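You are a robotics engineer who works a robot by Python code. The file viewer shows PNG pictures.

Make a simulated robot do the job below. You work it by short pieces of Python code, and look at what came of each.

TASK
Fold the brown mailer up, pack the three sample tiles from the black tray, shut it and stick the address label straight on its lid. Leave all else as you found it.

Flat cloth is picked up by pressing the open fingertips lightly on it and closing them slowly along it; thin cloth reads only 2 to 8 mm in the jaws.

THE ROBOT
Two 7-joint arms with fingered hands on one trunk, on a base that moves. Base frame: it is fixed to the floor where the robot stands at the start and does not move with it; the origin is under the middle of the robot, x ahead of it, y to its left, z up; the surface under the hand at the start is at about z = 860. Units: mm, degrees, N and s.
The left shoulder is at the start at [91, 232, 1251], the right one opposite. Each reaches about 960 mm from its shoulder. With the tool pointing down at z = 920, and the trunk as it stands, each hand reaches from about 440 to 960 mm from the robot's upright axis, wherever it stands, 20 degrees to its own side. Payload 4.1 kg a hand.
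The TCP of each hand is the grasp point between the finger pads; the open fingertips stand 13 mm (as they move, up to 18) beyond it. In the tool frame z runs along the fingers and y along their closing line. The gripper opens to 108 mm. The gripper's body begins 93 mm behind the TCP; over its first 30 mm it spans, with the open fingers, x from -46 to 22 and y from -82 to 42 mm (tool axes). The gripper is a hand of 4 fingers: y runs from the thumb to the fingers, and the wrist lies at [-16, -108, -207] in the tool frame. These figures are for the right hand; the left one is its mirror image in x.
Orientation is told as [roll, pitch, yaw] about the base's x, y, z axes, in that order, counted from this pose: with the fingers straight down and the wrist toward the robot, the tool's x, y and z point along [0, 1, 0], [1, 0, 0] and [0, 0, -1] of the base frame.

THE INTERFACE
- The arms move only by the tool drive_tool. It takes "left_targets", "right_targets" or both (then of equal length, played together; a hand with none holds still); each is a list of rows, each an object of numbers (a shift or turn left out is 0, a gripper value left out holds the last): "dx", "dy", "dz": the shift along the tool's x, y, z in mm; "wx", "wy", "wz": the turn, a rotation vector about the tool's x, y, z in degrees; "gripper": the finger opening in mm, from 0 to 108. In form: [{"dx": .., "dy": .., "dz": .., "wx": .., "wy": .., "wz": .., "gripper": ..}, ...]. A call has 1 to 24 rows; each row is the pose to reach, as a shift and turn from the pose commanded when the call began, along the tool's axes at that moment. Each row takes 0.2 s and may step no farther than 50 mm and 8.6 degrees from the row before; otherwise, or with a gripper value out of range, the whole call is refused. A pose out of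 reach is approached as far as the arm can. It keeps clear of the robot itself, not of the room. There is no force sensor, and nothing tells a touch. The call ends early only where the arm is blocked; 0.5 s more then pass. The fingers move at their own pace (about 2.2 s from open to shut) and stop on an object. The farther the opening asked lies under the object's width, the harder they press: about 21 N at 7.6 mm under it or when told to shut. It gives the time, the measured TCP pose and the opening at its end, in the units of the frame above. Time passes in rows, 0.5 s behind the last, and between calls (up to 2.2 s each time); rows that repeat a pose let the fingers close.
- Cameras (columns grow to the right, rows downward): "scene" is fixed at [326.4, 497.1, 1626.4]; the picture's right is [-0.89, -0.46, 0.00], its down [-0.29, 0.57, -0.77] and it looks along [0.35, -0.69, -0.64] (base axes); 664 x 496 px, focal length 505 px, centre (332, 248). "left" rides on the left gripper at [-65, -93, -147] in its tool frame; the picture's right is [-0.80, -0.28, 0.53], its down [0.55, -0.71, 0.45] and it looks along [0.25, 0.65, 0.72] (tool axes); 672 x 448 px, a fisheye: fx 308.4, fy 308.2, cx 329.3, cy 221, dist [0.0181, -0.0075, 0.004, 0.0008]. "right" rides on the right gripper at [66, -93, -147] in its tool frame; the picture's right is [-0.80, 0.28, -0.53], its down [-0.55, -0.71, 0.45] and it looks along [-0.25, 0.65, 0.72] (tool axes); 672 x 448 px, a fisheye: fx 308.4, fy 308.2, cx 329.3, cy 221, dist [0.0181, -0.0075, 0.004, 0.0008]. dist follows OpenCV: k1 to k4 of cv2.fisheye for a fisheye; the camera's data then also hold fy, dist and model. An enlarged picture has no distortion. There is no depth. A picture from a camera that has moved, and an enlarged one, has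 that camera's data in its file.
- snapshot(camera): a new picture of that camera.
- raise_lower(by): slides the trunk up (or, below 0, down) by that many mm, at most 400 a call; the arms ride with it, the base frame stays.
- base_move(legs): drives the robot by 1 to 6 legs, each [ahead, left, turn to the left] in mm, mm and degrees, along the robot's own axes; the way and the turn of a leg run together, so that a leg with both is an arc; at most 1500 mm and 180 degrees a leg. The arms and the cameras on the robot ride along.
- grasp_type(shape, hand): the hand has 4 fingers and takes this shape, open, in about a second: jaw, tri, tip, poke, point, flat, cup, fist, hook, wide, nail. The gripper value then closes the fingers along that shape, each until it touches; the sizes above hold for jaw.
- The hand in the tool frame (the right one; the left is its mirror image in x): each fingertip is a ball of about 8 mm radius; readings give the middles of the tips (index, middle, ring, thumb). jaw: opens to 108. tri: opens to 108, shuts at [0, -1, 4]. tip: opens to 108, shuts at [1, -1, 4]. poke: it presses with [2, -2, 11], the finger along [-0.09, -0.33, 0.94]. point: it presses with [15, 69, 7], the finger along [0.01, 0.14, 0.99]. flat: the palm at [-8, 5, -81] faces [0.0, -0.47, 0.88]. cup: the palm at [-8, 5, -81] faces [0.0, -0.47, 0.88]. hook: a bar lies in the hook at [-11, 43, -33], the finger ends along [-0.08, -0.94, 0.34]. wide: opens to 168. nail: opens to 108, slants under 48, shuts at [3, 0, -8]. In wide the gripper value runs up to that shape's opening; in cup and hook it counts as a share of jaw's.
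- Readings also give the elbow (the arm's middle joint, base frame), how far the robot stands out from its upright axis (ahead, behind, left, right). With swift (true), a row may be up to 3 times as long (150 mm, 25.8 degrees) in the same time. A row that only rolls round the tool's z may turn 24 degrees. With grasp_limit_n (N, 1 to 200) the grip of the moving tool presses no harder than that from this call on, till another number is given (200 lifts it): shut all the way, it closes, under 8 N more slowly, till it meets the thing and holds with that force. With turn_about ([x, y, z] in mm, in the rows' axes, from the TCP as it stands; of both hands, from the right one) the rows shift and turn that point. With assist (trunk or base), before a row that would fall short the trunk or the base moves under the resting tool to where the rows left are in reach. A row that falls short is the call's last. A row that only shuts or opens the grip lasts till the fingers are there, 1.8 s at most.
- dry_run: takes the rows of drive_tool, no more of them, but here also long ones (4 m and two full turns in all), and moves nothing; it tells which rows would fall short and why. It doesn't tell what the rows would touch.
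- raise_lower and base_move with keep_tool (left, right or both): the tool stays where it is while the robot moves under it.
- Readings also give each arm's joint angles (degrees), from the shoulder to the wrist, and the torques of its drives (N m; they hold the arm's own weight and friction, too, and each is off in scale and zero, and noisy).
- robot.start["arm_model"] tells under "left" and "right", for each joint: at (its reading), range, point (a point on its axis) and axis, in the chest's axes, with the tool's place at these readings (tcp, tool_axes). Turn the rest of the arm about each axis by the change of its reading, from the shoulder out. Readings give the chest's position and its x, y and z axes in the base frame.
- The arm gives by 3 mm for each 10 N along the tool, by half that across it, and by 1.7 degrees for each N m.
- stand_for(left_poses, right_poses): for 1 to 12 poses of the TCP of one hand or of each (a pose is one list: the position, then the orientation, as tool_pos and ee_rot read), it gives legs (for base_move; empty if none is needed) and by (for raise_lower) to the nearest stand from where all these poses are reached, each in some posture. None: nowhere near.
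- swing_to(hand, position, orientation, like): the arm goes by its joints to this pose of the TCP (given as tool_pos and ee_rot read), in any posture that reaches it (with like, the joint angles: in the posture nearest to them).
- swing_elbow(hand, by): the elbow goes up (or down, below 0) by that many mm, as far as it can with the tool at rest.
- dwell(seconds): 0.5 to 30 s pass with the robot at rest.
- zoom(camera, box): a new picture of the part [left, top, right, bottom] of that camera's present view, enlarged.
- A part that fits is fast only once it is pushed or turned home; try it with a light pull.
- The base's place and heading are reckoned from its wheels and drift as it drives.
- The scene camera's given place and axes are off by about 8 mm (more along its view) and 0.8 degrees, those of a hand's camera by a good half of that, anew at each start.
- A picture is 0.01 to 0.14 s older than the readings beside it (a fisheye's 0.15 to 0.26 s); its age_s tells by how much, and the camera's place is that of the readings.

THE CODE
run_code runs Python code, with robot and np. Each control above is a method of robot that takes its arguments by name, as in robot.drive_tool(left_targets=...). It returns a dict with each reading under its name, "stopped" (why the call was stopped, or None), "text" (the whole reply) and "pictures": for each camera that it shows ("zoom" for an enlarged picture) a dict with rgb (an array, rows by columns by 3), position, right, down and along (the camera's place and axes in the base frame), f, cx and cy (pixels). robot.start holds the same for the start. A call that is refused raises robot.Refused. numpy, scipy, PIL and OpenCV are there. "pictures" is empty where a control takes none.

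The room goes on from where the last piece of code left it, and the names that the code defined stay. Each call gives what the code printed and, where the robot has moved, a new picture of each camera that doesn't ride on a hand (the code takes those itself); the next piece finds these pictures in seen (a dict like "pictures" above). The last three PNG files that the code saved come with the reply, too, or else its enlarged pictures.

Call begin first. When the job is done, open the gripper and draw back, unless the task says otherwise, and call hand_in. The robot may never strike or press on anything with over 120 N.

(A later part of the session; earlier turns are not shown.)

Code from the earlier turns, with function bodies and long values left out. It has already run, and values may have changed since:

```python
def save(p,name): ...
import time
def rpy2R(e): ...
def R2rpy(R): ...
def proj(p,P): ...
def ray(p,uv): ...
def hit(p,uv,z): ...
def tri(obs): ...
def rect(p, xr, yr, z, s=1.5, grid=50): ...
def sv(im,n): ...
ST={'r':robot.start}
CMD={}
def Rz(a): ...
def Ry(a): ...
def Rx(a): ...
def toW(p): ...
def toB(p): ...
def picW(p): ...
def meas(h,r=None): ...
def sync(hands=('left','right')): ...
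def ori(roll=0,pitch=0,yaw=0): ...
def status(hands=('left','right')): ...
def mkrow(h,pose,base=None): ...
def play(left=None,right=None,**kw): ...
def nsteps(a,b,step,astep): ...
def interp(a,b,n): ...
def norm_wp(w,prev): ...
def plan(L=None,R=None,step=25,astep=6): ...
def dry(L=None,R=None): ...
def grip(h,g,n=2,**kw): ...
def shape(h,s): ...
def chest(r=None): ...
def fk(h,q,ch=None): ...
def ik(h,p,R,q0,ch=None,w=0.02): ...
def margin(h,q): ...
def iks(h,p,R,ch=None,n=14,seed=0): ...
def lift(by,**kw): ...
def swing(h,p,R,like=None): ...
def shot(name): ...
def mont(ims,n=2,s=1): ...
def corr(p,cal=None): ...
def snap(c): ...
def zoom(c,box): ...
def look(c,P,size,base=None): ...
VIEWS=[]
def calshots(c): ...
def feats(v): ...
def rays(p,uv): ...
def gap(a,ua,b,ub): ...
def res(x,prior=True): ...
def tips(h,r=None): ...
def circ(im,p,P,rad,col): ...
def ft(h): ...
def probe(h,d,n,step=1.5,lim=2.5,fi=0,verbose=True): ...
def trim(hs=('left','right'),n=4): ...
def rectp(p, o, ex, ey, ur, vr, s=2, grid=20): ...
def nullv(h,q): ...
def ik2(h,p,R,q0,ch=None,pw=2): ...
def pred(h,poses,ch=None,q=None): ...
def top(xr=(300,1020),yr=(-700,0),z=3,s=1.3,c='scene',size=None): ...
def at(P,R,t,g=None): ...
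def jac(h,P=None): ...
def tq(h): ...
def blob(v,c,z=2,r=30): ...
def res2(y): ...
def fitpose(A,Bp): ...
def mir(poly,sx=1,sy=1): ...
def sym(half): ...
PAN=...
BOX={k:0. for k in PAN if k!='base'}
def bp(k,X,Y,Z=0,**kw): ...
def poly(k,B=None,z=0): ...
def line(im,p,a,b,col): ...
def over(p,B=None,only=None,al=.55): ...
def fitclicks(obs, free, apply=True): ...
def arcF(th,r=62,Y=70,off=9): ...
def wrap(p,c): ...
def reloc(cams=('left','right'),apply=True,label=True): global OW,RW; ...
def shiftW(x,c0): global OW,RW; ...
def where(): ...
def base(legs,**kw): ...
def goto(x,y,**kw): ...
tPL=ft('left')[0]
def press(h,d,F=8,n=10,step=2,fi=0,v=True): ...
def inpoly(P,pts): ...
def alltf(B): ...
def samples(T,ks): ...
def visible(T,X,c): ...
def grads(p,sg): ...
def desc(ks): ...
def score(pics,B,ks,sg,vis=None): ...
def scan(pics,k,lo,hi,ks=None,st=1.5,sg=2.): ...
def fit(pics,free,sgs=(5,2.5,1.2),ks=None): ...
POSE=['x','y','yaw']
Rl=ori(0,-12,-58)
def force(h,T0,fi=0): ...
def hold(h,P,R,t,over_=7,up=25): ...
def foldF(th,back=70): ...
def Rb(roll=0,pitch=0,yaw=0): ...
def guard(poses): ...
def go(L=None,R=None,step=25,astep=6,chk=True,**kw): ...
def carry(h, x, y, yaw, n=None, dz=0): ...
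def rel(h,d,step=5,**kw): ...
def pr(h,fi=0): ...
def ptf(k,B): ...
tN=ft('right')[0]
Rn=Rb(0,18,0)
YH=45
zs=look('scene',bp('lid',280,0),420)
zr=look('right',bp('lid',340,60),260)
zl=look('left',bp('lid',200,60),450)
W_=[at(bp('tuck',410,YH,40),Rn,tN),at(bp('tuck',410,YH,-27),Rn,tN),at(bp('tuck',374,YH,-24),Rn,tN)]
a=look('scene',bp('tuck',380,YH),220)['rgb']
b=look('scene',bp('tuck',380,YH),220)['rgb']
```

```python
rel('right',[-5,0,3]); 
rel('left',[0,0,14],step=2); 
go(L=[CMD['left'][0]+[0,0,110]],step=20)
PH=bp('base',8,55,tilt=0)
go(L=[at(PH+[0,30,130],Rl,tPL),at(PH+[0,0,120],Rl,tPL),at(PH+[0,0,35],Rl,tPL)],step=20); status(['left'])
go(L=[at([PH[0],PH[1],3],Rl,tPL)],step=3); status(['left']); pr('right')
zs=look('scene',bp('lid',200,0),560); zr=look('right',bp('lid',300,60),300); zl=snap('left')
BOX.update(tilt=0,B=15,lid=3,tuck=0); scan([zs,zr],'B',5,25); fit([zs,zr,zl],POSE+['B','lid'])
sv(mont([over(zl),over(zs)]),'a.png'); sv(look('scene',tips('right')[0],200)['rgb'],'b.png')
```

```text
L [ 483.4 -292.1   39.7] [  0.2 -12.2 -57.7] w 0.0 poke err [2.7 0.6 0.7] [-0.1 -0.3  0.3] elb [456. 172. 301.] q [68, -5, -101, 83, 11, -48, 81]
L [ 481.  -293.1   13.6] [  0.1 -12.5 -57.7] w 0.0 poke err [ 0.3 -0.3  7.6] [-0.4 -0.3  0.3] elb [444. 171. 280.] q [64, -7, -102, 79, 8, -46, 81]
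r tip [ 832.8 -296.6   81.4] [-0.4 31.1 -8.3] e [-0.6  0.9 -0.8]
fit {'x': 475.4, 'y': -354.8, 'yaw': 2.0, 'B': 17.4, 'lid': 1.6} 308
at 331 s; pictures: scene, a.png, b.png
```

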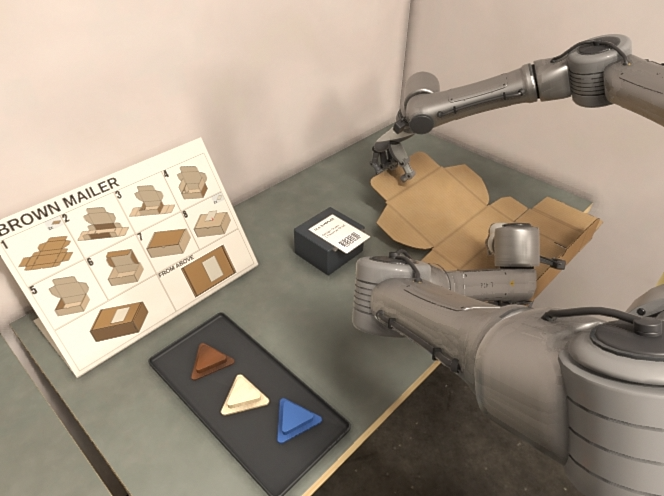

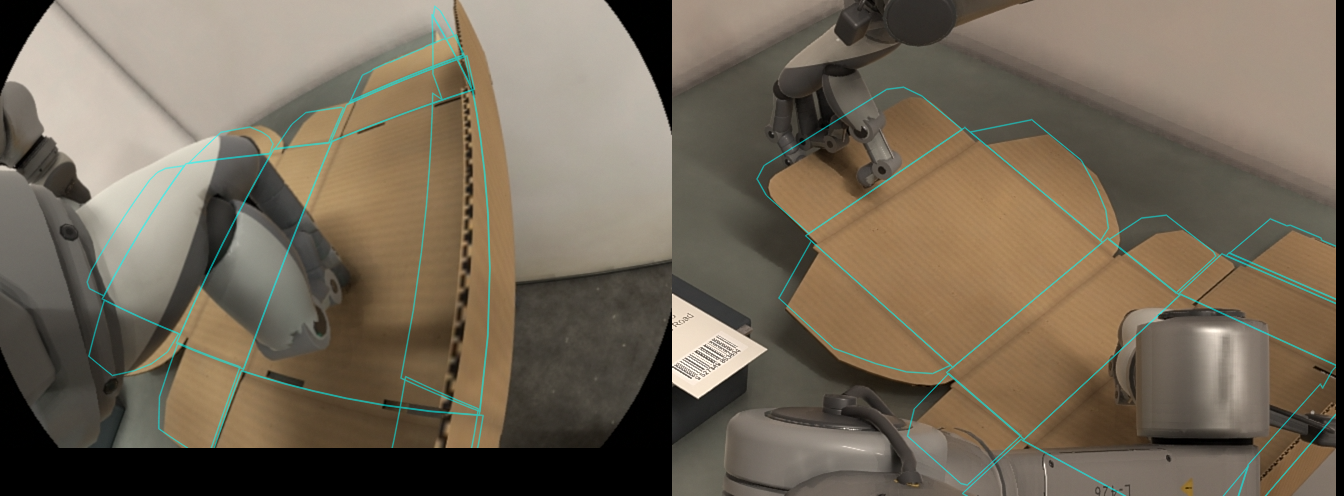

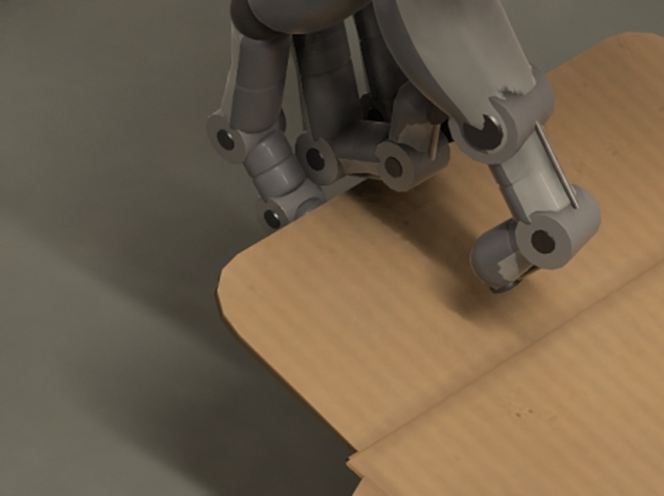

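```python
def gfit(pics,sig,ks=None,n=70,it=7,fine=True):
    pics=[p for p in pics if p is not None]; free=list(sig); mu=np.array([BOX[k] for k in free]); C=np.diag(np.array([sig[k] for k in free],float)**2)
    ks=ks or (list(PAN) if any(k in('x','y','yaw','z','tilt') for k in free) else desc(free)); rs=np.random.RandomState(1)
    for i in range(it):
        sg=6 if i<3 else (4 if i<5 else 2.5)
        T=alltf(dict(BOX,**dict(zip(free,mu)))); X,D=samples(T,ks); vis=[visible(T,X,p['position']) for p in pics]
        S=rs.multivariate_normal(mu,C,n*(2 if i==0 else 1)); sc=np.array([score(pics,dict(BOX,**dict(zip(free,x))),ks,sg,vis) for x in S])
        E=S[np.argsort(-sc)[:10]]; w=np.linspace(2,.5,10); w/=w.sum(); m2=w@E; C=.3*C+.7*((E-m2).T*w)@(E-m2)*1.2; mu=m2
    BOX.update(zip(free,map(float,mu)))
    if fine: fit(pics,free,sgs=(2.5,1.2),ks=ks)
fitclicks([(zs,(138,247),'lid',319.5,115.5),(zs,(300,137),'lid',319.5,-115.5),(zs,(371,135),'dR',289,-184.5),(zs,(115,310),'dL',289,184.5),(zs,(448,252),'B',159.7,-115.5),(zl,(287,379),'base',43.4,119.8),(zl,(370,128),'base',43.4,-119.8),(zl,(447,99),'base',-43.4,-119.8)],POSE+['B','lid'])
BOX.update(x=472,y=-351,yaw=1,B=15,lid=3); t=time.time()
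gfit([zs,zr,zl],dict(x=8,y=5,yaw=1.5,B=5,lid=5)); fit([zs,zr],['tuck']); fit([zl,zs],['F']); print(time.time()-t)
def loc(k,P):
    R,t=ptf(k,BOX); return (np.array(P)-t)@R
print(loc('tuck',tips('right')[0]).round(1))
sv(mont([over(zl),over(zs)]),'a.png')
```

```text
{'x': 463.1, 'y': -352.4, 'yaw': 0.9, 'B': 15.9, 'lid': -0.4} res px [ 2.7  1.2  2.7  3.9 -0.1 -2.9 -1.5 -1.1 -4.1 -2.1  1.7 -1.3 -0.7  1.9
  2.   3.5]
fit {'x': 460.2, 'y': -352.9, 'yaw': 0.6, 'B': 10.6, 'lid': 8.3} 660
fit {'tuck': 1.0} 64
fit {'F': 92.4} 101
3.3969368934631348
[384.1  52.5  -8.5]
at 331 s; pictures: a.png
```

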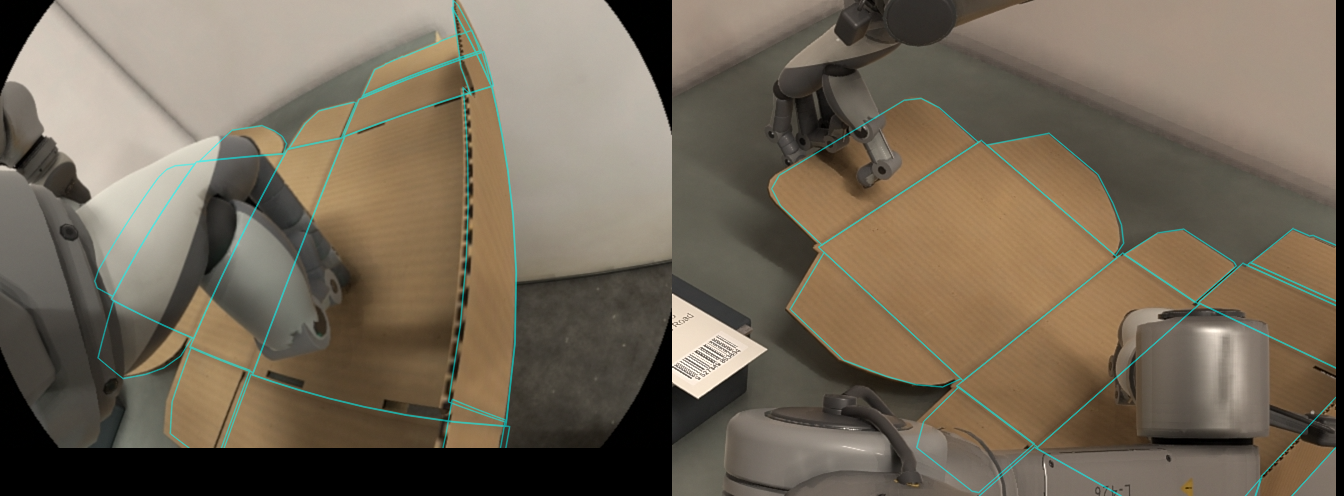

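```python
def hookpose(Bv,lid,dep=17,rho=42,off=10):
    tk=.28*lid; sl=Bv+lid+tk
    return at(bp('tuck',392-dep,YH+6,-off,B=Bv,lid=lid,tuck=tk),Rb(0,min(18,rho-sl),0),tN)
rel('left',[0,0,-2],step=2)
Ws=[hookpose(b_,.8*b_) for b_ in np.arange(12,31,3)]
pred('right',[Ws[-1],hookpose(50,30,rho=58),hookpose(72,32,rho=70)])
go(R=Ws,step=12); pr('right'); pr('left')
def seeB(sig=dict(B=5,lid=5,tuck=3)):
    global zs,zr,zl
    zs=look('scene',bp('lid',240,0),600); zr=snap('right'); zl=snap('left')
    gfit([zs,zr,zl],sig); print('tip in tuck',loc('tuck',tips('right')[0]).round(1))
    sv(mont([over(zr),over(zs)]),'a.png')
BOX.update(B=30,lid=24,tuck=6); seeB()
```

```text
r [ 711. -299.  196.] [  0. -19.   1.] e 0.0 q [21, 61, -30, 118, 20, -58, 56] m 26 elb [ 259. -494.  297.] wr [ 543. -316.  357.]
r [ 607. -300.  252.] [  0. -30.   1.] e 0.0 q [-1, 63, -16, 137, 4, -57, 61] m 7 elb [ 149. -514.  285.] wr [ 410. -318.  375.]
r [ 496. -301.  259.] [ -0. -43.   1.] e 0.0 q [-31, 62, -8, 144, -32, -40, 82] m 0 elb [   0. -507.  311.] wr [ 276. -319.  337.]
r tip [ 738.1 -298.2  214.4] [ 0.5 29.8 -8. ] e [ 0.8 -0.2  1.4]
l tip [ 479.3 -295.1   11.2] [-2.1  0.4  2.8] e [-0.2 -0.3  9.8]
fit {'B': 30.4, 'lid': 24.2, 'tuck': 2.3} 344
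tip in tuck [376.1  51.9  -7.3]
at 335 s; pictures: scene, a.png
```

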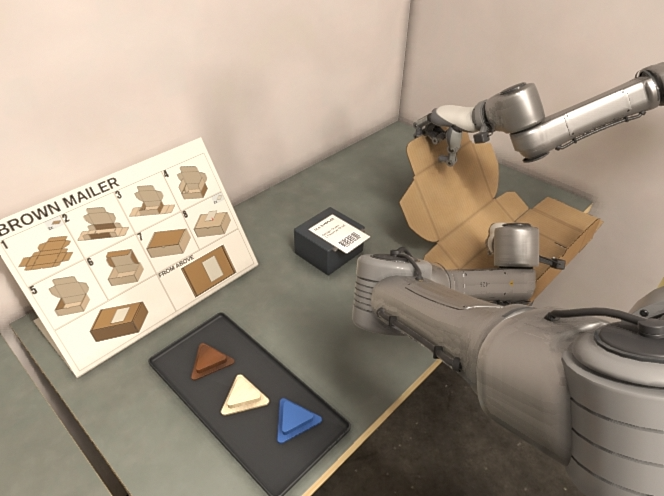

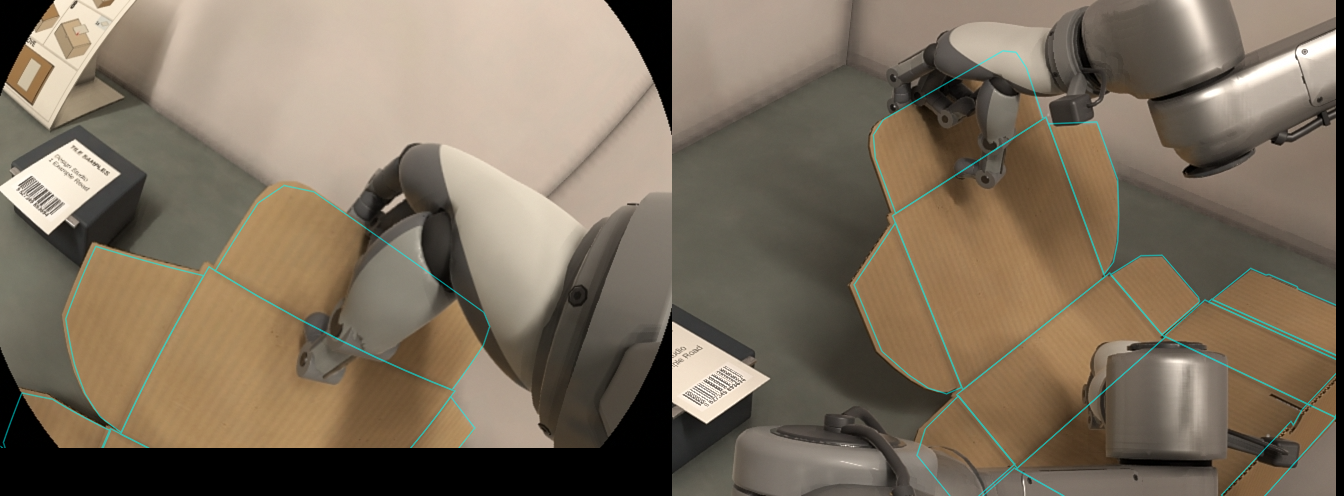

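```python
keepc={h:CMD[h] for h in CMD}; e0={h:meas(h)[0] for h in CMD}
w=where(); ST['r']=robot.base_move(legs=[[-100,-20,0]],keep_tool='both'); print(ST['r']['stopped'],where().round(1)); status(); print({h:(meas(h)[0]-e0[h]).round(1) for h in CMD}); pr('left'); pr('right')
seeB(dict(x=3,y=3,B=3,lid=3))
```

```text
None [-45.   43.5   0.5]
L [ 480.7 -292.6   12.9] [ -0.3 -12.6 -57.7] w 0.0 poke err [0.  0.1 8.9] [-0.7 -0.1  0.2] elb [362. 163. 304.] q [68, -4, -101, 68, 15, -31, 76]
R [ 710.4 -296.5  198.1] [ -0.3 -18.2   0.2] w 46.9 nail err [-1.   2.1  2. ] [-0.3  0.5 -0.5] elb [ 266. -502.  430.] q [56, 68, -75, 101, 19, -43, 82]
{'left': array([ 0.2,  0.5, -0.9]), 'right': array([-1.8,  2.3,  0.6])}
l tip [ 480.1 -295.7    9.2] [-2.1  1.4  4.1] e [0.  0.1 8.9]
r tip [ 737.  -296.1  215.3] [ 0.3 30.6 -8. ] e [-1.   2.1  2. ]
fit {'x': 460.1, 'y': -352.0, 'B': 30.5, 'lid': 23.6} 638
tip in tuck [376.3  53.1  -4.1]
at 338 s; pictures: scene, a.png
```

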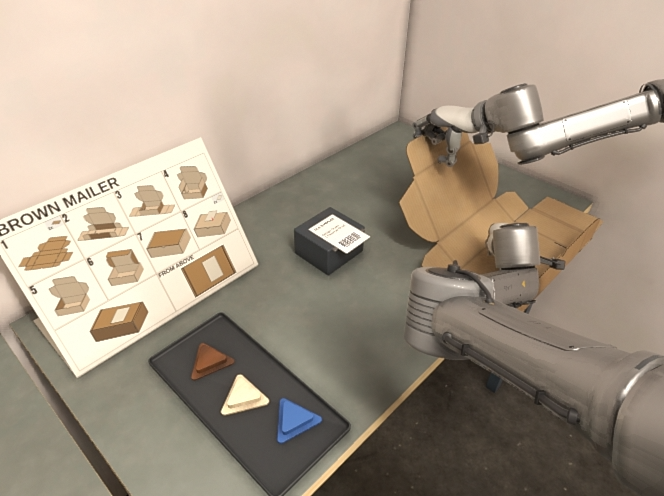

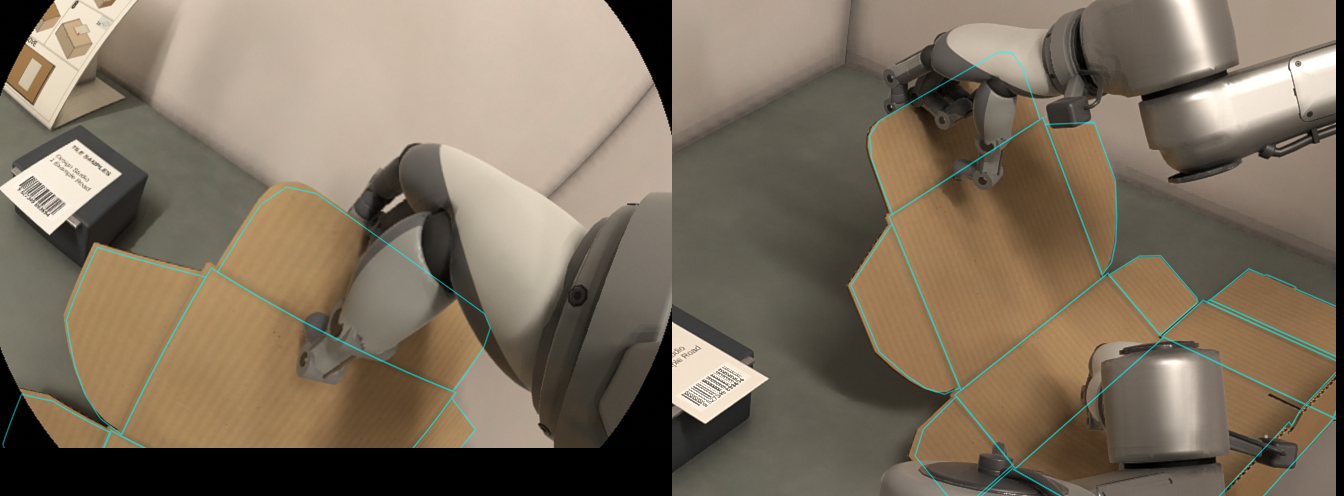

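```python
Ws=[hookpose(b_,np.interp(b_,[30,50],[24,34]),rho=np.interp(b_,[30,50],[42,58]),dep=18,off=9) for b_ in np.arange(33,51,3)]
go(R=Ws,step=12); pr('right'); pr('left')
BOX.update(B=48,lid=33,tuck=8); seeB()
```

```text
r tip [ 627.8 -297.9  273.3] [-0.1 30.7 -6.4] e [0.3 0.9 2.8]
l tip [ 481.7 -298.6   11.7] [-2.7  2.5  3.3] e [ 1.6 -1.7 10.4]
fit {'B': 57.9, 'lid': 19.1, 'tuck': 5.0} 298
tip in tuck [370.4  52.4  -2.5]
at 341 s; pictures: scene, a.png
```

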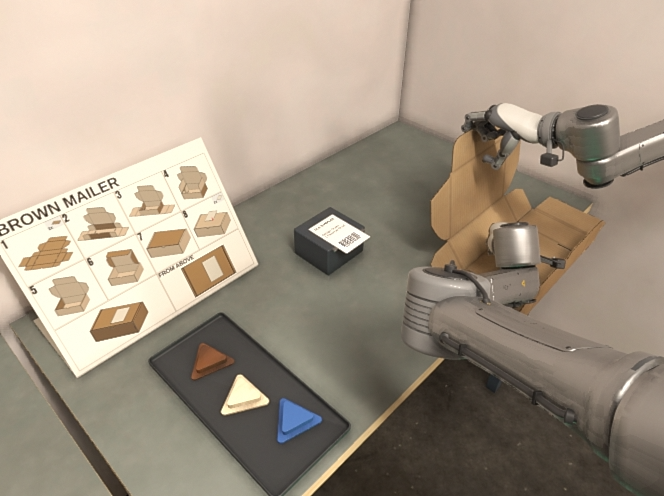

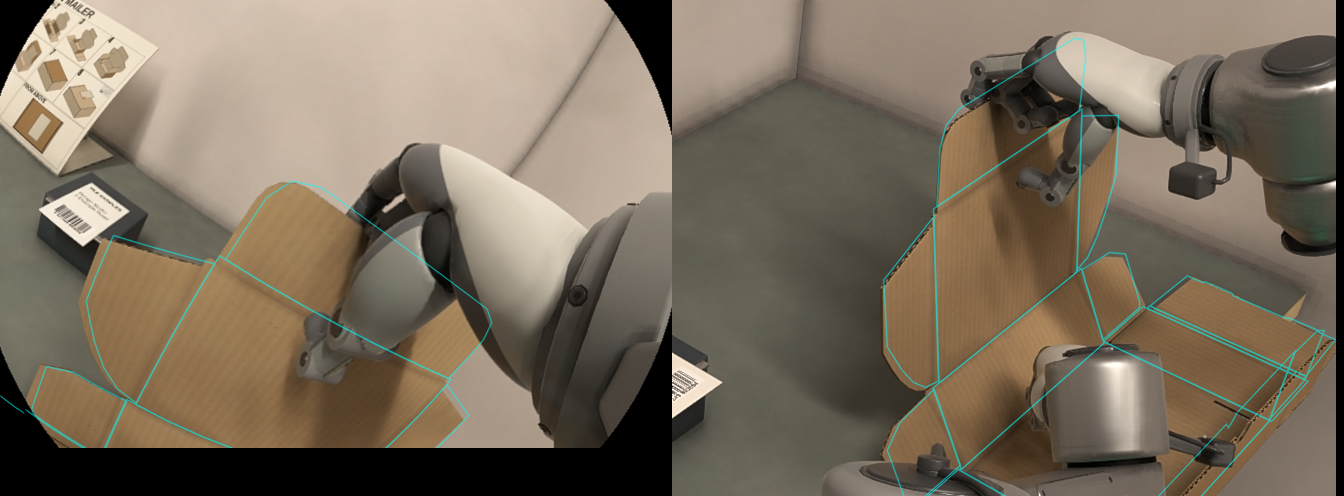

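```python
BOX.update(B=52,lid=27,tilt=2)
gfit([zs,zr,zl],dict(x=3,y=3,yaw=1,tilt=2,B=5,lid=6,tuck=3),n=100,it=8); print('tip in tuck',loc('tuck',tips('right')[0]).round(1))
sv(mont([over(zl),over(zs)]),'a.png')
```

```text
fit {'x': 451.3, 'y': -352.0, 'yaw': 0.7, 'tilt': 2.0, 'B': 45.6, 'lid': 30.7, 'tuck': 4.5} 714
tip in tuck [374.8  51.9  -4. ]
at 341 s; pictures: a.png
```

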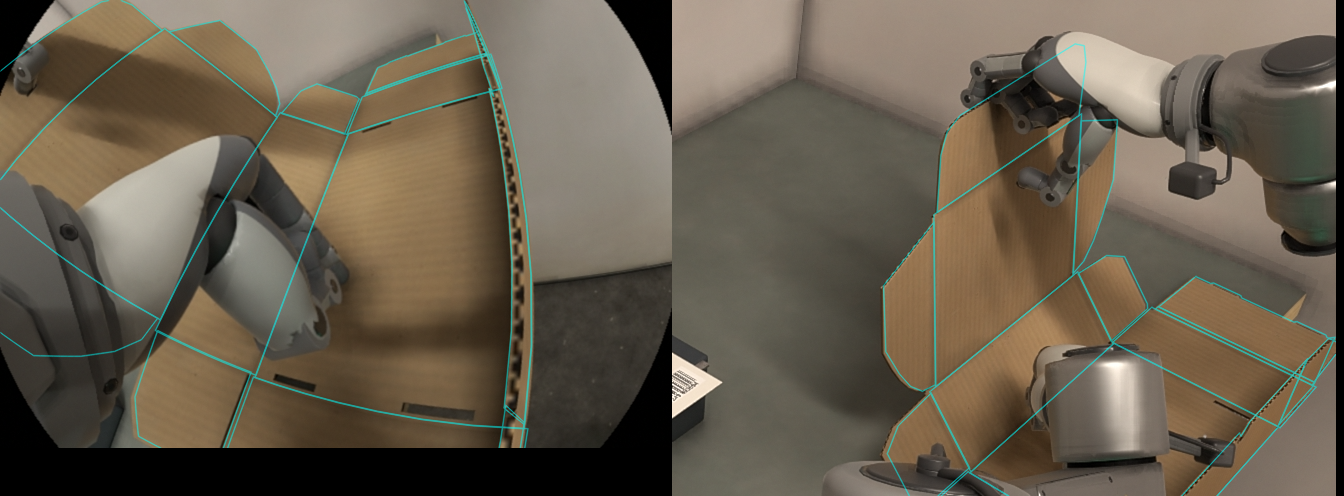

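```python
Ws=[hookpose(b_,np.interp(b_,[46,66],[31,34]),rho=np.interp(b_,[46,66],[54,60]),dep=13,off=7) for b_ in np.arange(46,67,2.5)]
go(R=Ws,step=12); pr('right'); pr('left'); status()
BOX.update(B=66,lid=34,tuck=6)
zs=look('scene',bp('lid',200,0),600); zr=snap('right'); zl=snap('left')
gfit([zs,zr,zl],dict(x=3,y=2,yaw=.7,tilt=1.5,B=4,lid=5,tuck=3),n=100,it=8); print('tip in tuck',loc('tuck',tips('right')[0]).round(1))
sv(mont([over(zl),over(zs)]),'a.png')
```

```text
r tip [ 513.  -295.   294.9] [ 0.2 30.9 -8.2] e [1.1 4.3 3.3]
l tip [ 482.2 -299.    10.2] [-2.6  2.9  4.7] e [ 1.7 -1.5 10.1]
L [ 482.4 -294.3   14.1] [ -0.4 -12.5 -57.6] w 0.0 poke err [ 1.7 -1.5 10.1] [-0.6  0.1  0.3] elb [365. 161. 303.] q [68, -3, -101, 69, 15, -32, 76]
R [ 499.  -295.3  266.2] [ -0.1 -49.1   0.4] w 47.4 nail err [1.1 4.3 3.3] [-0.1  0.4 -0.4] elb [  98. -576.  432.] q [19, 87, -60, 134, -45, -61, 119]
fit {'x': 451.0, 'y': -353.5, 'yaw': 0.6, 'tilt': 1.3, 'B': 65.7, 'lid': 36.1, 'tuck': 2.5} 756
tip in tuck [384.5  57.8  -4.8]
at 345 s; pictures: scene, a.png
```

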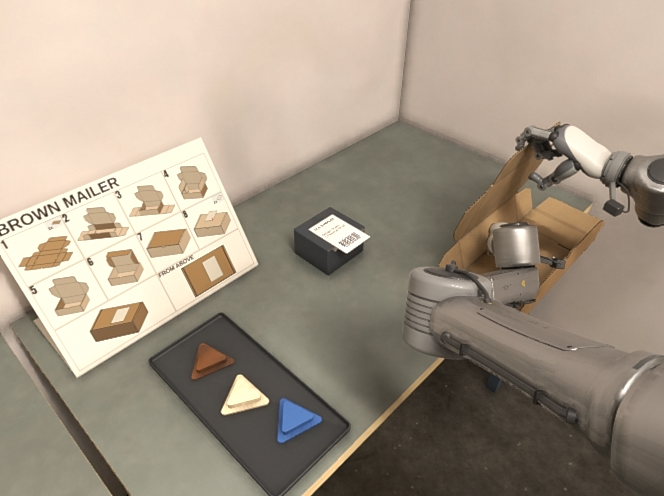

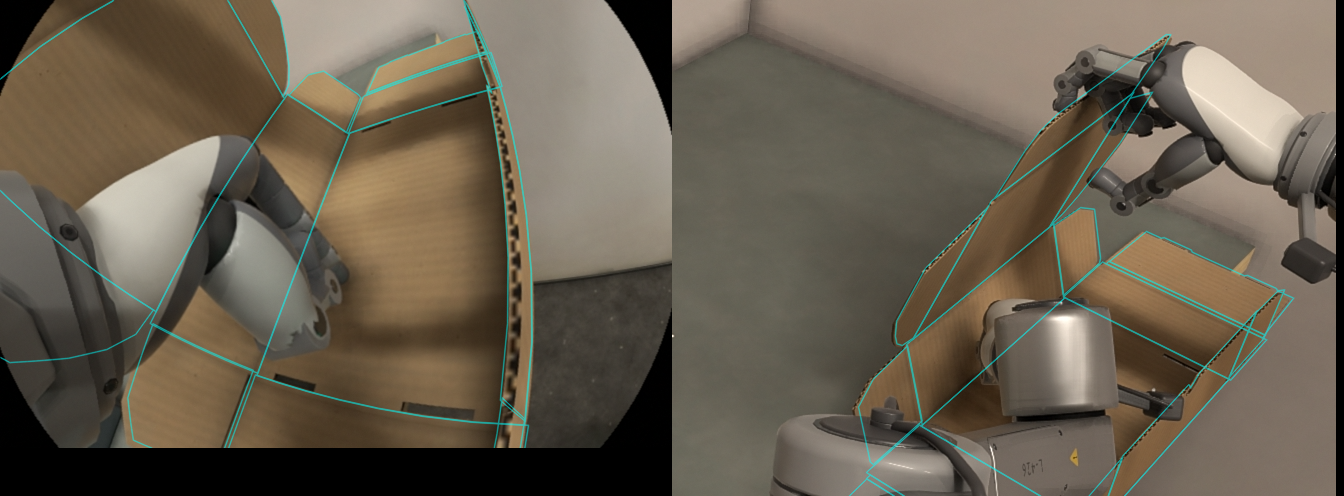

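```python
Ws=[hookpose(np.interp(s_,[0,1],[66,32]),np.interp(s_,[0,1],[36,8]),rho=np.interp(s_,[0,1],[60,42]),dep=14,off=8) for s_ in np.linspace(.08,1,12)]
go(R=Ws,step=15); pr('right')
BOX.update(B=34,lid=8,tuck=1)
zs=look('scene',bp('lid',200,0),600); zr=snap('right'); zl=snap('left')
gfit([zs,zr,zl],dict(x=2,y=2,tilt=1,B=4,lid=5,tuck=3),n=100,it=8); print('tip in tuck',loc('tuck',tips('right')[0]).round(1))
sv(mont([over(zr),over(zs)]),'a.png')
```

```text
r tip [ 763.6 -297.9  186.9] [ 0.5 30.  -7.4] e [-0.4  0.3  0.8]
fit {'x': 451.8, 'y': -348.6, 'tilt': 2.4, 'B': 25.5, 'lid': 15.5, 'tuck': 2.8} 799
tip in tuck [376.7  47.5  -8.7]
at 350 s; pictures: scene, a.png
```

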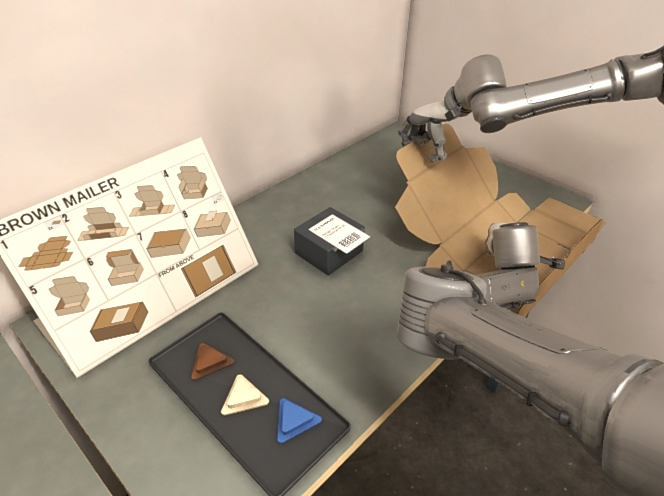

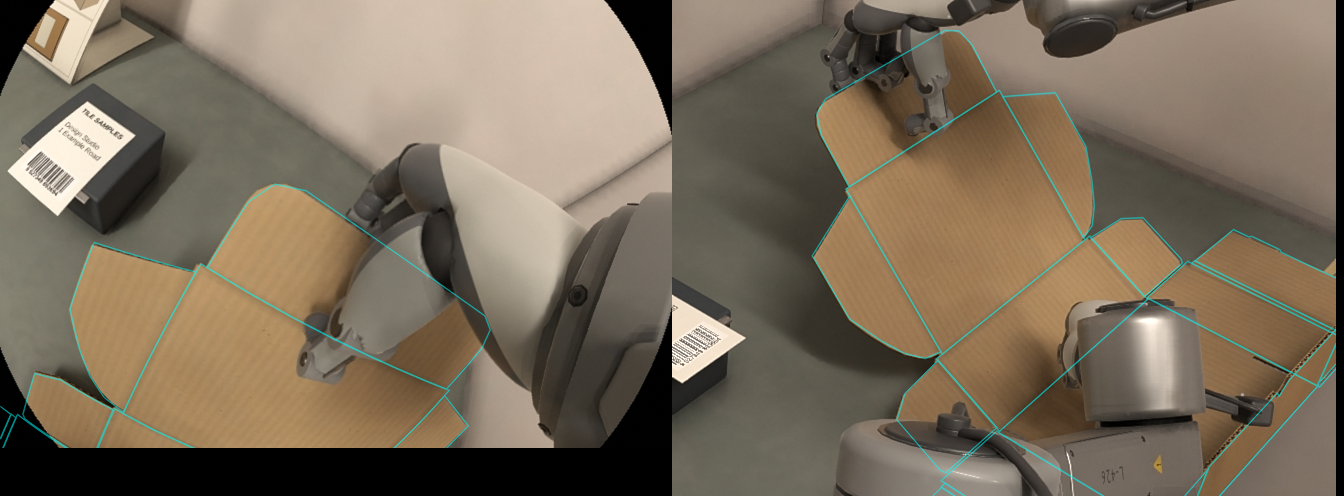

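```python
BOX['tilt']=0
Ws=[hookpose(b_,l_,rho=42,dep=d_,off=o_) for b_,l_,d_,o_ in((24,12,12,9),(21,10,10,10),(18,9,5,10),(18,9,-18,12))]
go(R=Ws,step=8); pr('right'); rel('right',[10,0,70],step=15)
BOX.update(B=22,lid=10,tuck=0,tilt=1)
zs=look('scene',bp('lid',200,0),600); zr=snap('right'); zl=snap('left')
gfit([zs,zr,zl],dict(x=2,y=2,tilt=1,B=4,lid=5,tuck=3),n=100,it=8)
print(bp('tuck',392,0),bp('dL',230,184),bp('dL',200,167),bp('lid',240,0))
sv(mont([over(zr),over(zs)]),'a.png')
```

```text
r tip [ 836.3 -289.9  132. ] [ 0.5 30.  -7.4] e [3.2 2.8 0.1]
fit {'x': 452.1, 'y': -347.3, 'tilt': 2.5, 'B': 16.9, 'lid': 13.9, 'tuck': 1.2} 801
[ 800.52498694 -343.81802346  159.99678315] [ 664.16139324 -161.19797529   69.7093167 ] [ 639.25185555 -178.45252048   53.25344838] [ 674.3423535  -345.10381368   75.27624177]
at 356 s; pictures: scene, a.png
```

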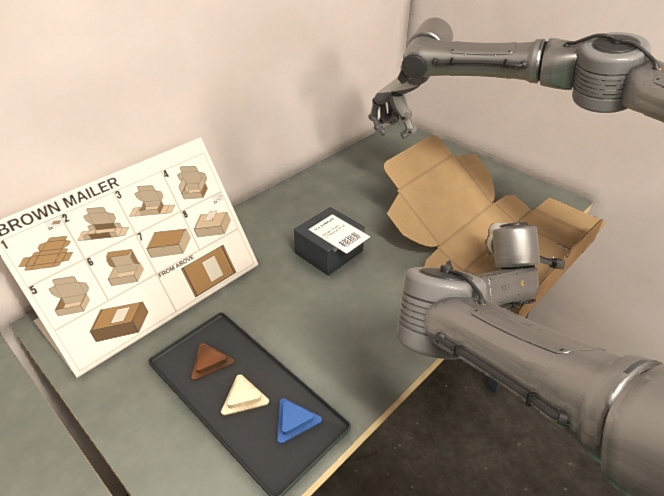

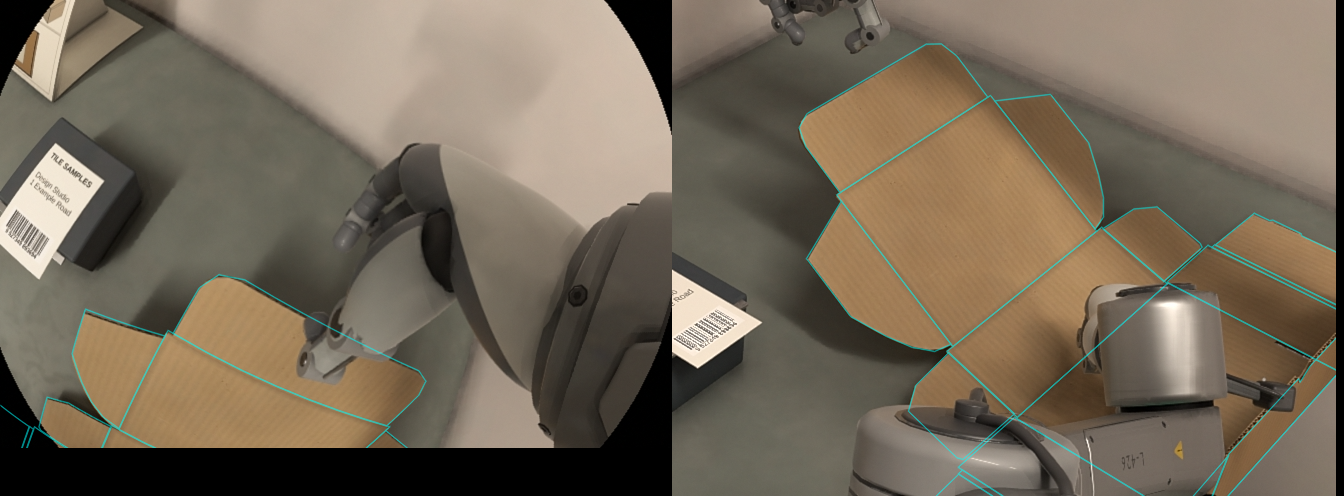

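```python
VV=[corr(v) for v in VIEWS]
print([(i,v['cam'],v['nm']) for i,v in enumerate(VV)])
ims=[]
for i in (22,11,14,16):
    im=VV[i]['rgb'].copy(); ims.append(im)
sv(mont(ims,2),'a.png')
```

```text
[(0, 'scene', 'label'), (1, 'scene', 'card'), (2, 'scene', 'blank'), (3, 'left', 'label'), (4, 'left', 'card'), (5, 'left', 'blank'), (6, 'right', 'label'), (7, 'right', 'card'), (8, 'right', 'blank'), (9, 'left', 'label'), (10, 'left', 'card'), (11, 'right', 'label'), (12, 'right', 'card'), (13, 'right', 'blank'), (14, 'left', 'label'), (15, 'left', 'card'), (16, 'right', 'label'), (17, 'right', 'blank'), (18, 'left', 'label'), (19, 'left', 'card'), (20, 'right', 'label'), (21, 'right', 'card'), (22, 'scene', 'label'), (23, 'scene', 'card'), (24, 'scene', 'blank'), (25, 'right', 'blank')]
at 356 s; pictures: a.png
```

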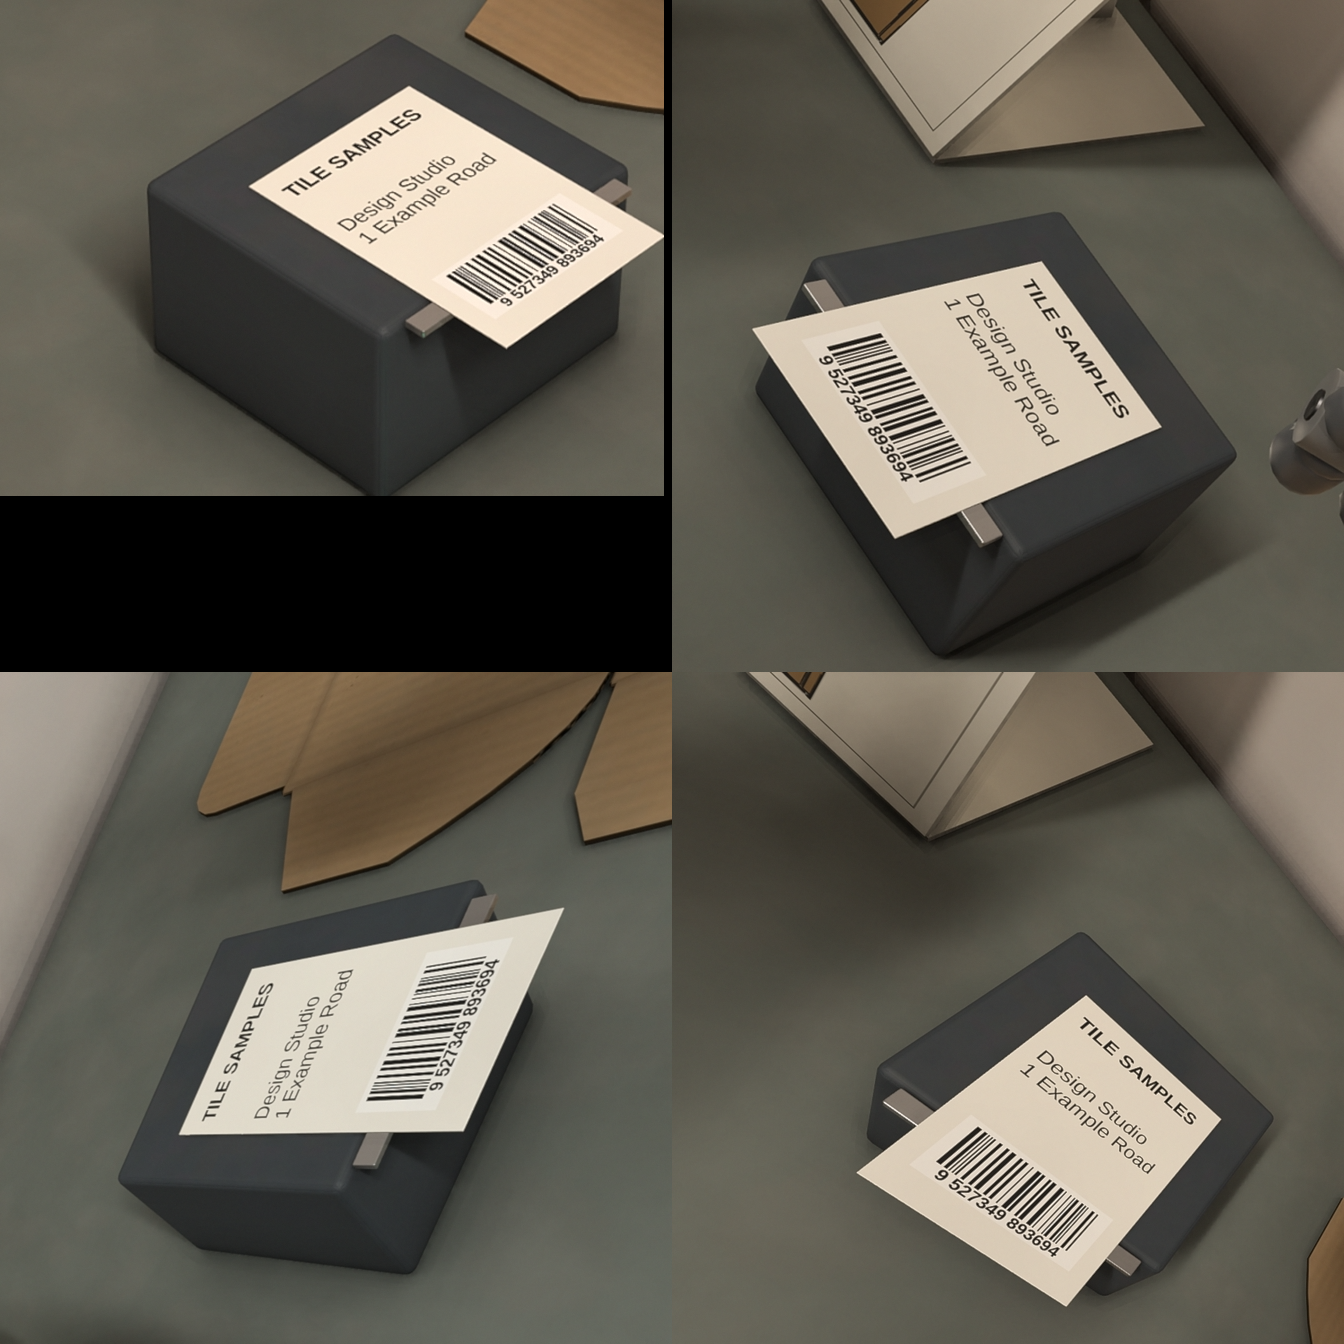

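```python
LAB={}
for nm,o in dict(FL={22:(506,348),11:(80,329),14:(465,459),16:(185,501)},FR={11:(224,538),14:(563,236),16:(394,634)},BL={22:(249,186),11:(370,262),14:(179,463),16:(415,323)},BR={22:(409,86),11:(489,427),14:(252,296),16:(548,446)},dFL={22:(383,330),11:(143,262),16:(208,396)},dBR={22:(394,35),11:(564,455),14:(222,270),16:(601,445)},barL={22:(421,335),11:(132,287),14:(377,494),16:(210,430)}).items():
    X,e=tri([(VV[i],uv) for i,uv in o.items()]); LAB[nm]=X; print(nm,X.round(1),np.round(e,1))
# capsule model, right hand, tool frame: chains MCP,PIP,DIP,tip
MCP=dict(i=(12,34,-87),m=(-9,37,-88),r=(-30,34,-90),t=(3,-27,-102))
CURL=dict(m=[(-10,41,-38),(-10,11,-36),(-10,-4,-50)],r=[(-28,35,-42),(-28,7,-42),(-27,-8,-57)])
def fing(x,tip): # open/closing finger by interpolation on tip y
    y=tip[1]; return [(x,np.interp(y,[4,32,61,108],[20,40,53,72]),np.interp(y,[4,32,61,108],[-40,-40,-43,-52])),(x,np.interp(y,[4,32,61,108],[12,38,60,93]),np.interp(y,[4,32,61,108],[-13,-15,-17,-32])),tuple(tip)]
def thumb(tip):
    y=tip[1]; return [(0,np.interp(y,[-85,-61,-33,-7],[-58,-45,-40,-29]),-54),(tip[0],np.interp(y,[-85,-61,-33,-7],[-76,-54,-36,-16]),np.interp(y,[-85,-61,-33,-7],[-30,-22,-21,-20])),tuple(tip)]
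def hmodel(sh,g=0):
    a=g/2+6
    if sh=='poke': return dict(i=[(7,22,-40),(5,13,-14),(2.5,1,3.5)],**CURL,t=[(3,-46,-58),(5,-19,-32),(6,0,-40)])
    if sh=='point': return dict(i=[(14,59,-47),(15,69,-21),(15.3,68,0)],**CURL,t=[(10,-17,-60),(11,14,-38),(11,36,-29)])
    if sh=='jaw': return dict(i=fing(10,(9,a,4)),m=fing(-9.5,(-9.5,a,4)),r=fing(-29,(-28,a,0)),t=thumb((-2,-a,3)))
    if sh=='tip': return dict(i=fing(6,(2,a,4)),**CURL,t=thumb((-2,-a,3)))
    if sh=='flat': return dict(i=[(12,70,-55),(12,89,-37),(13,104,-26)],m=[(-10,74,-55),(-10,97,-35),(-11,115,-21)],r=[(-32,70,-57),(-34,90,-39),(-35,104,-26)],t=[(10,0,-66),(12,29,-42),(14,53,-31)])
    if sh=='nail': return dict(i=[(6,59,-43),(3,49,-18),(0,31,-7.5)],**CURL,t=[(0,-45,-53),(-2,-52,-21),(-2,-32,-8)])
def spheres(h,sh,g=0):
    M=hmodel(sh,g); S=[];N=[]
    def cap(a,b,r0,r1,nm):
        a,b=np.array(a,float),np.array(b,float); n=max(2,int(np.linalg.norm(b-a)/(.6*min(r0,r1)))+1)
        for s_ in np.linspace(0,1,n): S.append(np.r_[a+(b-a)*s_,r0+(r1-r0)*s_]); N.append(nm)
    for f,ch in M.items():
        cap(MCP[f],ch[0],15 if f=='t' else 10,12 if f=='t' else 9.5,f+'1'); cap(ch[0],ch[1],9.5,9,f+'2'); cap(ch[1],ch[2],8.5,8,f+'3')
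    for x in(6,-12,-33): cap((x,26,-98),(x*.6-6,-45,-135),17,22,'palm')
    cap((-16,-66,-152),(-16,-108,-207),42,52,'wrist'); cap((66,-93,-147),(20,-85,-160),18,8,'cam')
    S=np.array(S)
    if h=='left': S[:,0]*=-1
    return S,np.array(N)
def pdist(k,T,X):
    R,t=T[k]; xl=(X-t)@R; P=np.array(PAN[k][3],float); ins=inpoly(PAN[k][3],xl[:,:2]); a=np.roll(P,1,0); d=P-a
    u=np.clip(((xl[:,None,:2]-a)*d).sum(2)/((d*d).sum(1)+1e-9),0,1); e=np.linalg.norm(xl[:,None,:2]-a-u[...,None]*d,axis=2).min(1)
    return np.hypot(np.where(ins,0,e),xl[:,2])-1
OBS=dict(disp=([742,-113,0],[856,6,69]),label=([718,-90,60],[750,-15,72]),tray=([450,228,0],[815,415,40]),table=([436,-700,-25],[1090,900,0]),wall=([-900,-900,-900],[1200,-700,2000]),card=([868,95,0],[1090,520,300]))
def bdist(b,X): return np.linalg.norm(np.maximum(0,np.maximum(np.array(b[0])-X,X-np.array(b[1]))),axis=1)
def wsph(h,sh,pose,g=0):
    S,N=spheres(h,sh,g); return pose[0]+S[:,:3]@pose[1].T,S[:,3],N
def clear(h,sh,poses,Bs=None,g=0,lim=8,other=None,quiet=False):
    worst={}
    for i,pose in enumerate(poses):
        B=dict(BOX,**(Bs[i] if Bs else {})); T=alltf(B); X,r,N=wsph(h,sh,pose,g if len(pose)<3 or pose[2] is None else pose[2])
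        D={k:pdist(k,T,X)-r for k in PAN}; D.update({k:bdist(b,X)-r for k,b in OBS.items()})
        if other is not None: D['other']=(np.linalg.norm(X[:,None]-other[0][None],axis=2)-other[1]).min(1)-r-12
        for k,d in D.items():
            for nm in set(N[d<lim]):
                v=d[N==nm].min()
                if v<worst.get((k,nm),(99,))[0]: worst[(k,nm)]=(v,i)
    if not quiet: print(h[0],sh,'; '.join('%s/%s %.0f@%d'%(k,nm,v,i) for (k,nm),(v,i) in sorted(worst.items(),key=lambda x:x[1][0])) or 'clear')
    return worst
def boxclear(Bs):
    w={}
    for i,b_ in enumerate(Bs):
        X,_=samples(alltf(dict(BOX,**b_)),list(PAN))
        for k,o in OBS.items():
            if k!='table':
                v=bdist(o,X).min()
                if v<w.get(k,(1e9,))[0]: w[k]=(round(v),i)
    print(w)
def drawhand(im,p,h,sh,g=0):
    X,r,N=wsph(h,sh,meas(h),g)
    for x,rr in zip(X[::2],r[::2]): circ(im,p,x,rr,(0,255,0))
    return im
z=look('scene',meas('right')[0]+[-50,0,90],380); sv(drawhand(z['rgb'].copy(),z,'right','nail'),'a.png')
```

```text
FL [704.  -22.8  75.1] [0.5 0.4 0.8 0.7]
FR [705.6 -98.9  75.8] [0.6 0.4 0.9]
BL [818.7 -20.9  75. ] [0.6 0.5 0.1 0.8]
BR [819.5 -96.7  75.5] [0.6 0.6 0.4 1.1]
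dFL [737.6  -2.1  73.3] [0.4 1.  1.1]
dBR [ 847.  -116.8   72. ] [0.8 0.3 0.5 0.5]
barL [728.5 -10.5  72.9] [0.6 0.8 1.1 1.1]
at 356 s; pictures: a.png
```

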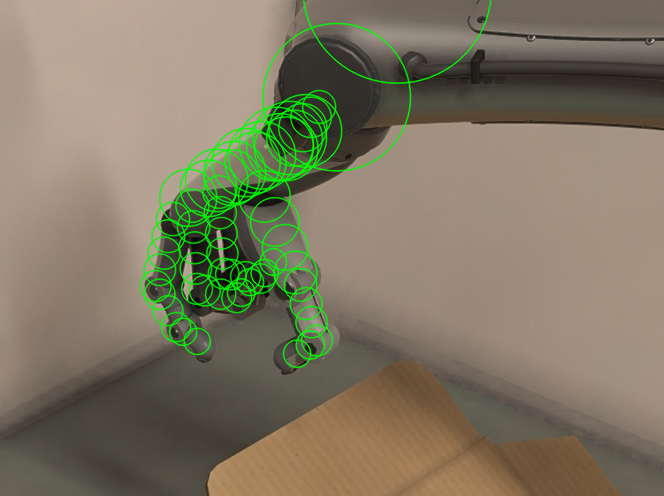

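```python
OBS['disp']=([735,-120,0],[851,1,74]); OBS['label']=([703,-100,70],[750,-20,77])
BOX.update(tilt=0,B=19.4,x=452,y=-350,yaw=.7)
for c in ((535,-200,50),(520,-200,55),(510,-200,60),(510,-230,60),(500,-230,70),(510,-260,70),(510,-260,80)):
    print(c,end=' '); boxclear([dict(x=c[0],y=c[1],yaw=c[2])])
path=[(452,-350,.7),(465,-330,20),(475,-300,40),(490,-260,60),(510,-230,65)]
def pathB(path,n=6): return [dict(zip(POSE,np.array(a)+(np.array(b)-np.array(a))*s_)) for a,b in zip(path,path[1:]) for s_ in np.arange(1,n+1)/n]
boxclear(pathB(path))
```

```text
(535, -200, 50) {'disp': (0, 0), 'label': (15, 0), 'tray': (123, 0), 'wall': (259, 0), 'card': (92, 0)}
(520, -200, 55) {'disp': (0, 0), 'label': (0, 0), 'tray': (122, 0), 'wall': (275, 0), 'card': (97, 0)}
(510, -200, 60) {'disp': (0, 0), 'label': (0, 0), 'tray': (123, 0), 'wall': (292, 0), 'card': (110, 0)}
(510, -230, 60) {'disp': (4, 0), 'label': (0, 0), 'tray': (150, 0), 'wall': (262, 0), 'card': (126, 0)}
(500, -230, 70) {'disp': (0, 0), 'label': (0, 0), 'tray': (150, 0), 'wall': (301, 0), 'card': (158, 0)}
(510, -260, 70) {'disp': (0, 0), 'label': (5, 0), 'tray': (172, 0), 'wall': (271, 0), 'card': (160, 0)}
(510, -260, 80) {'disp': (4, 0), 'label': (0, 0), 'tray': (174, 0), 'wall': (316, 0), 'card': (184, 0)}
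{'disp': (0, 22), 'label': (0, 20), 'tray': (152, 23), 'wall': (60, 0), 'card': (134, 23)}
at 356 s; pictures: none, as the robot has not moved
```

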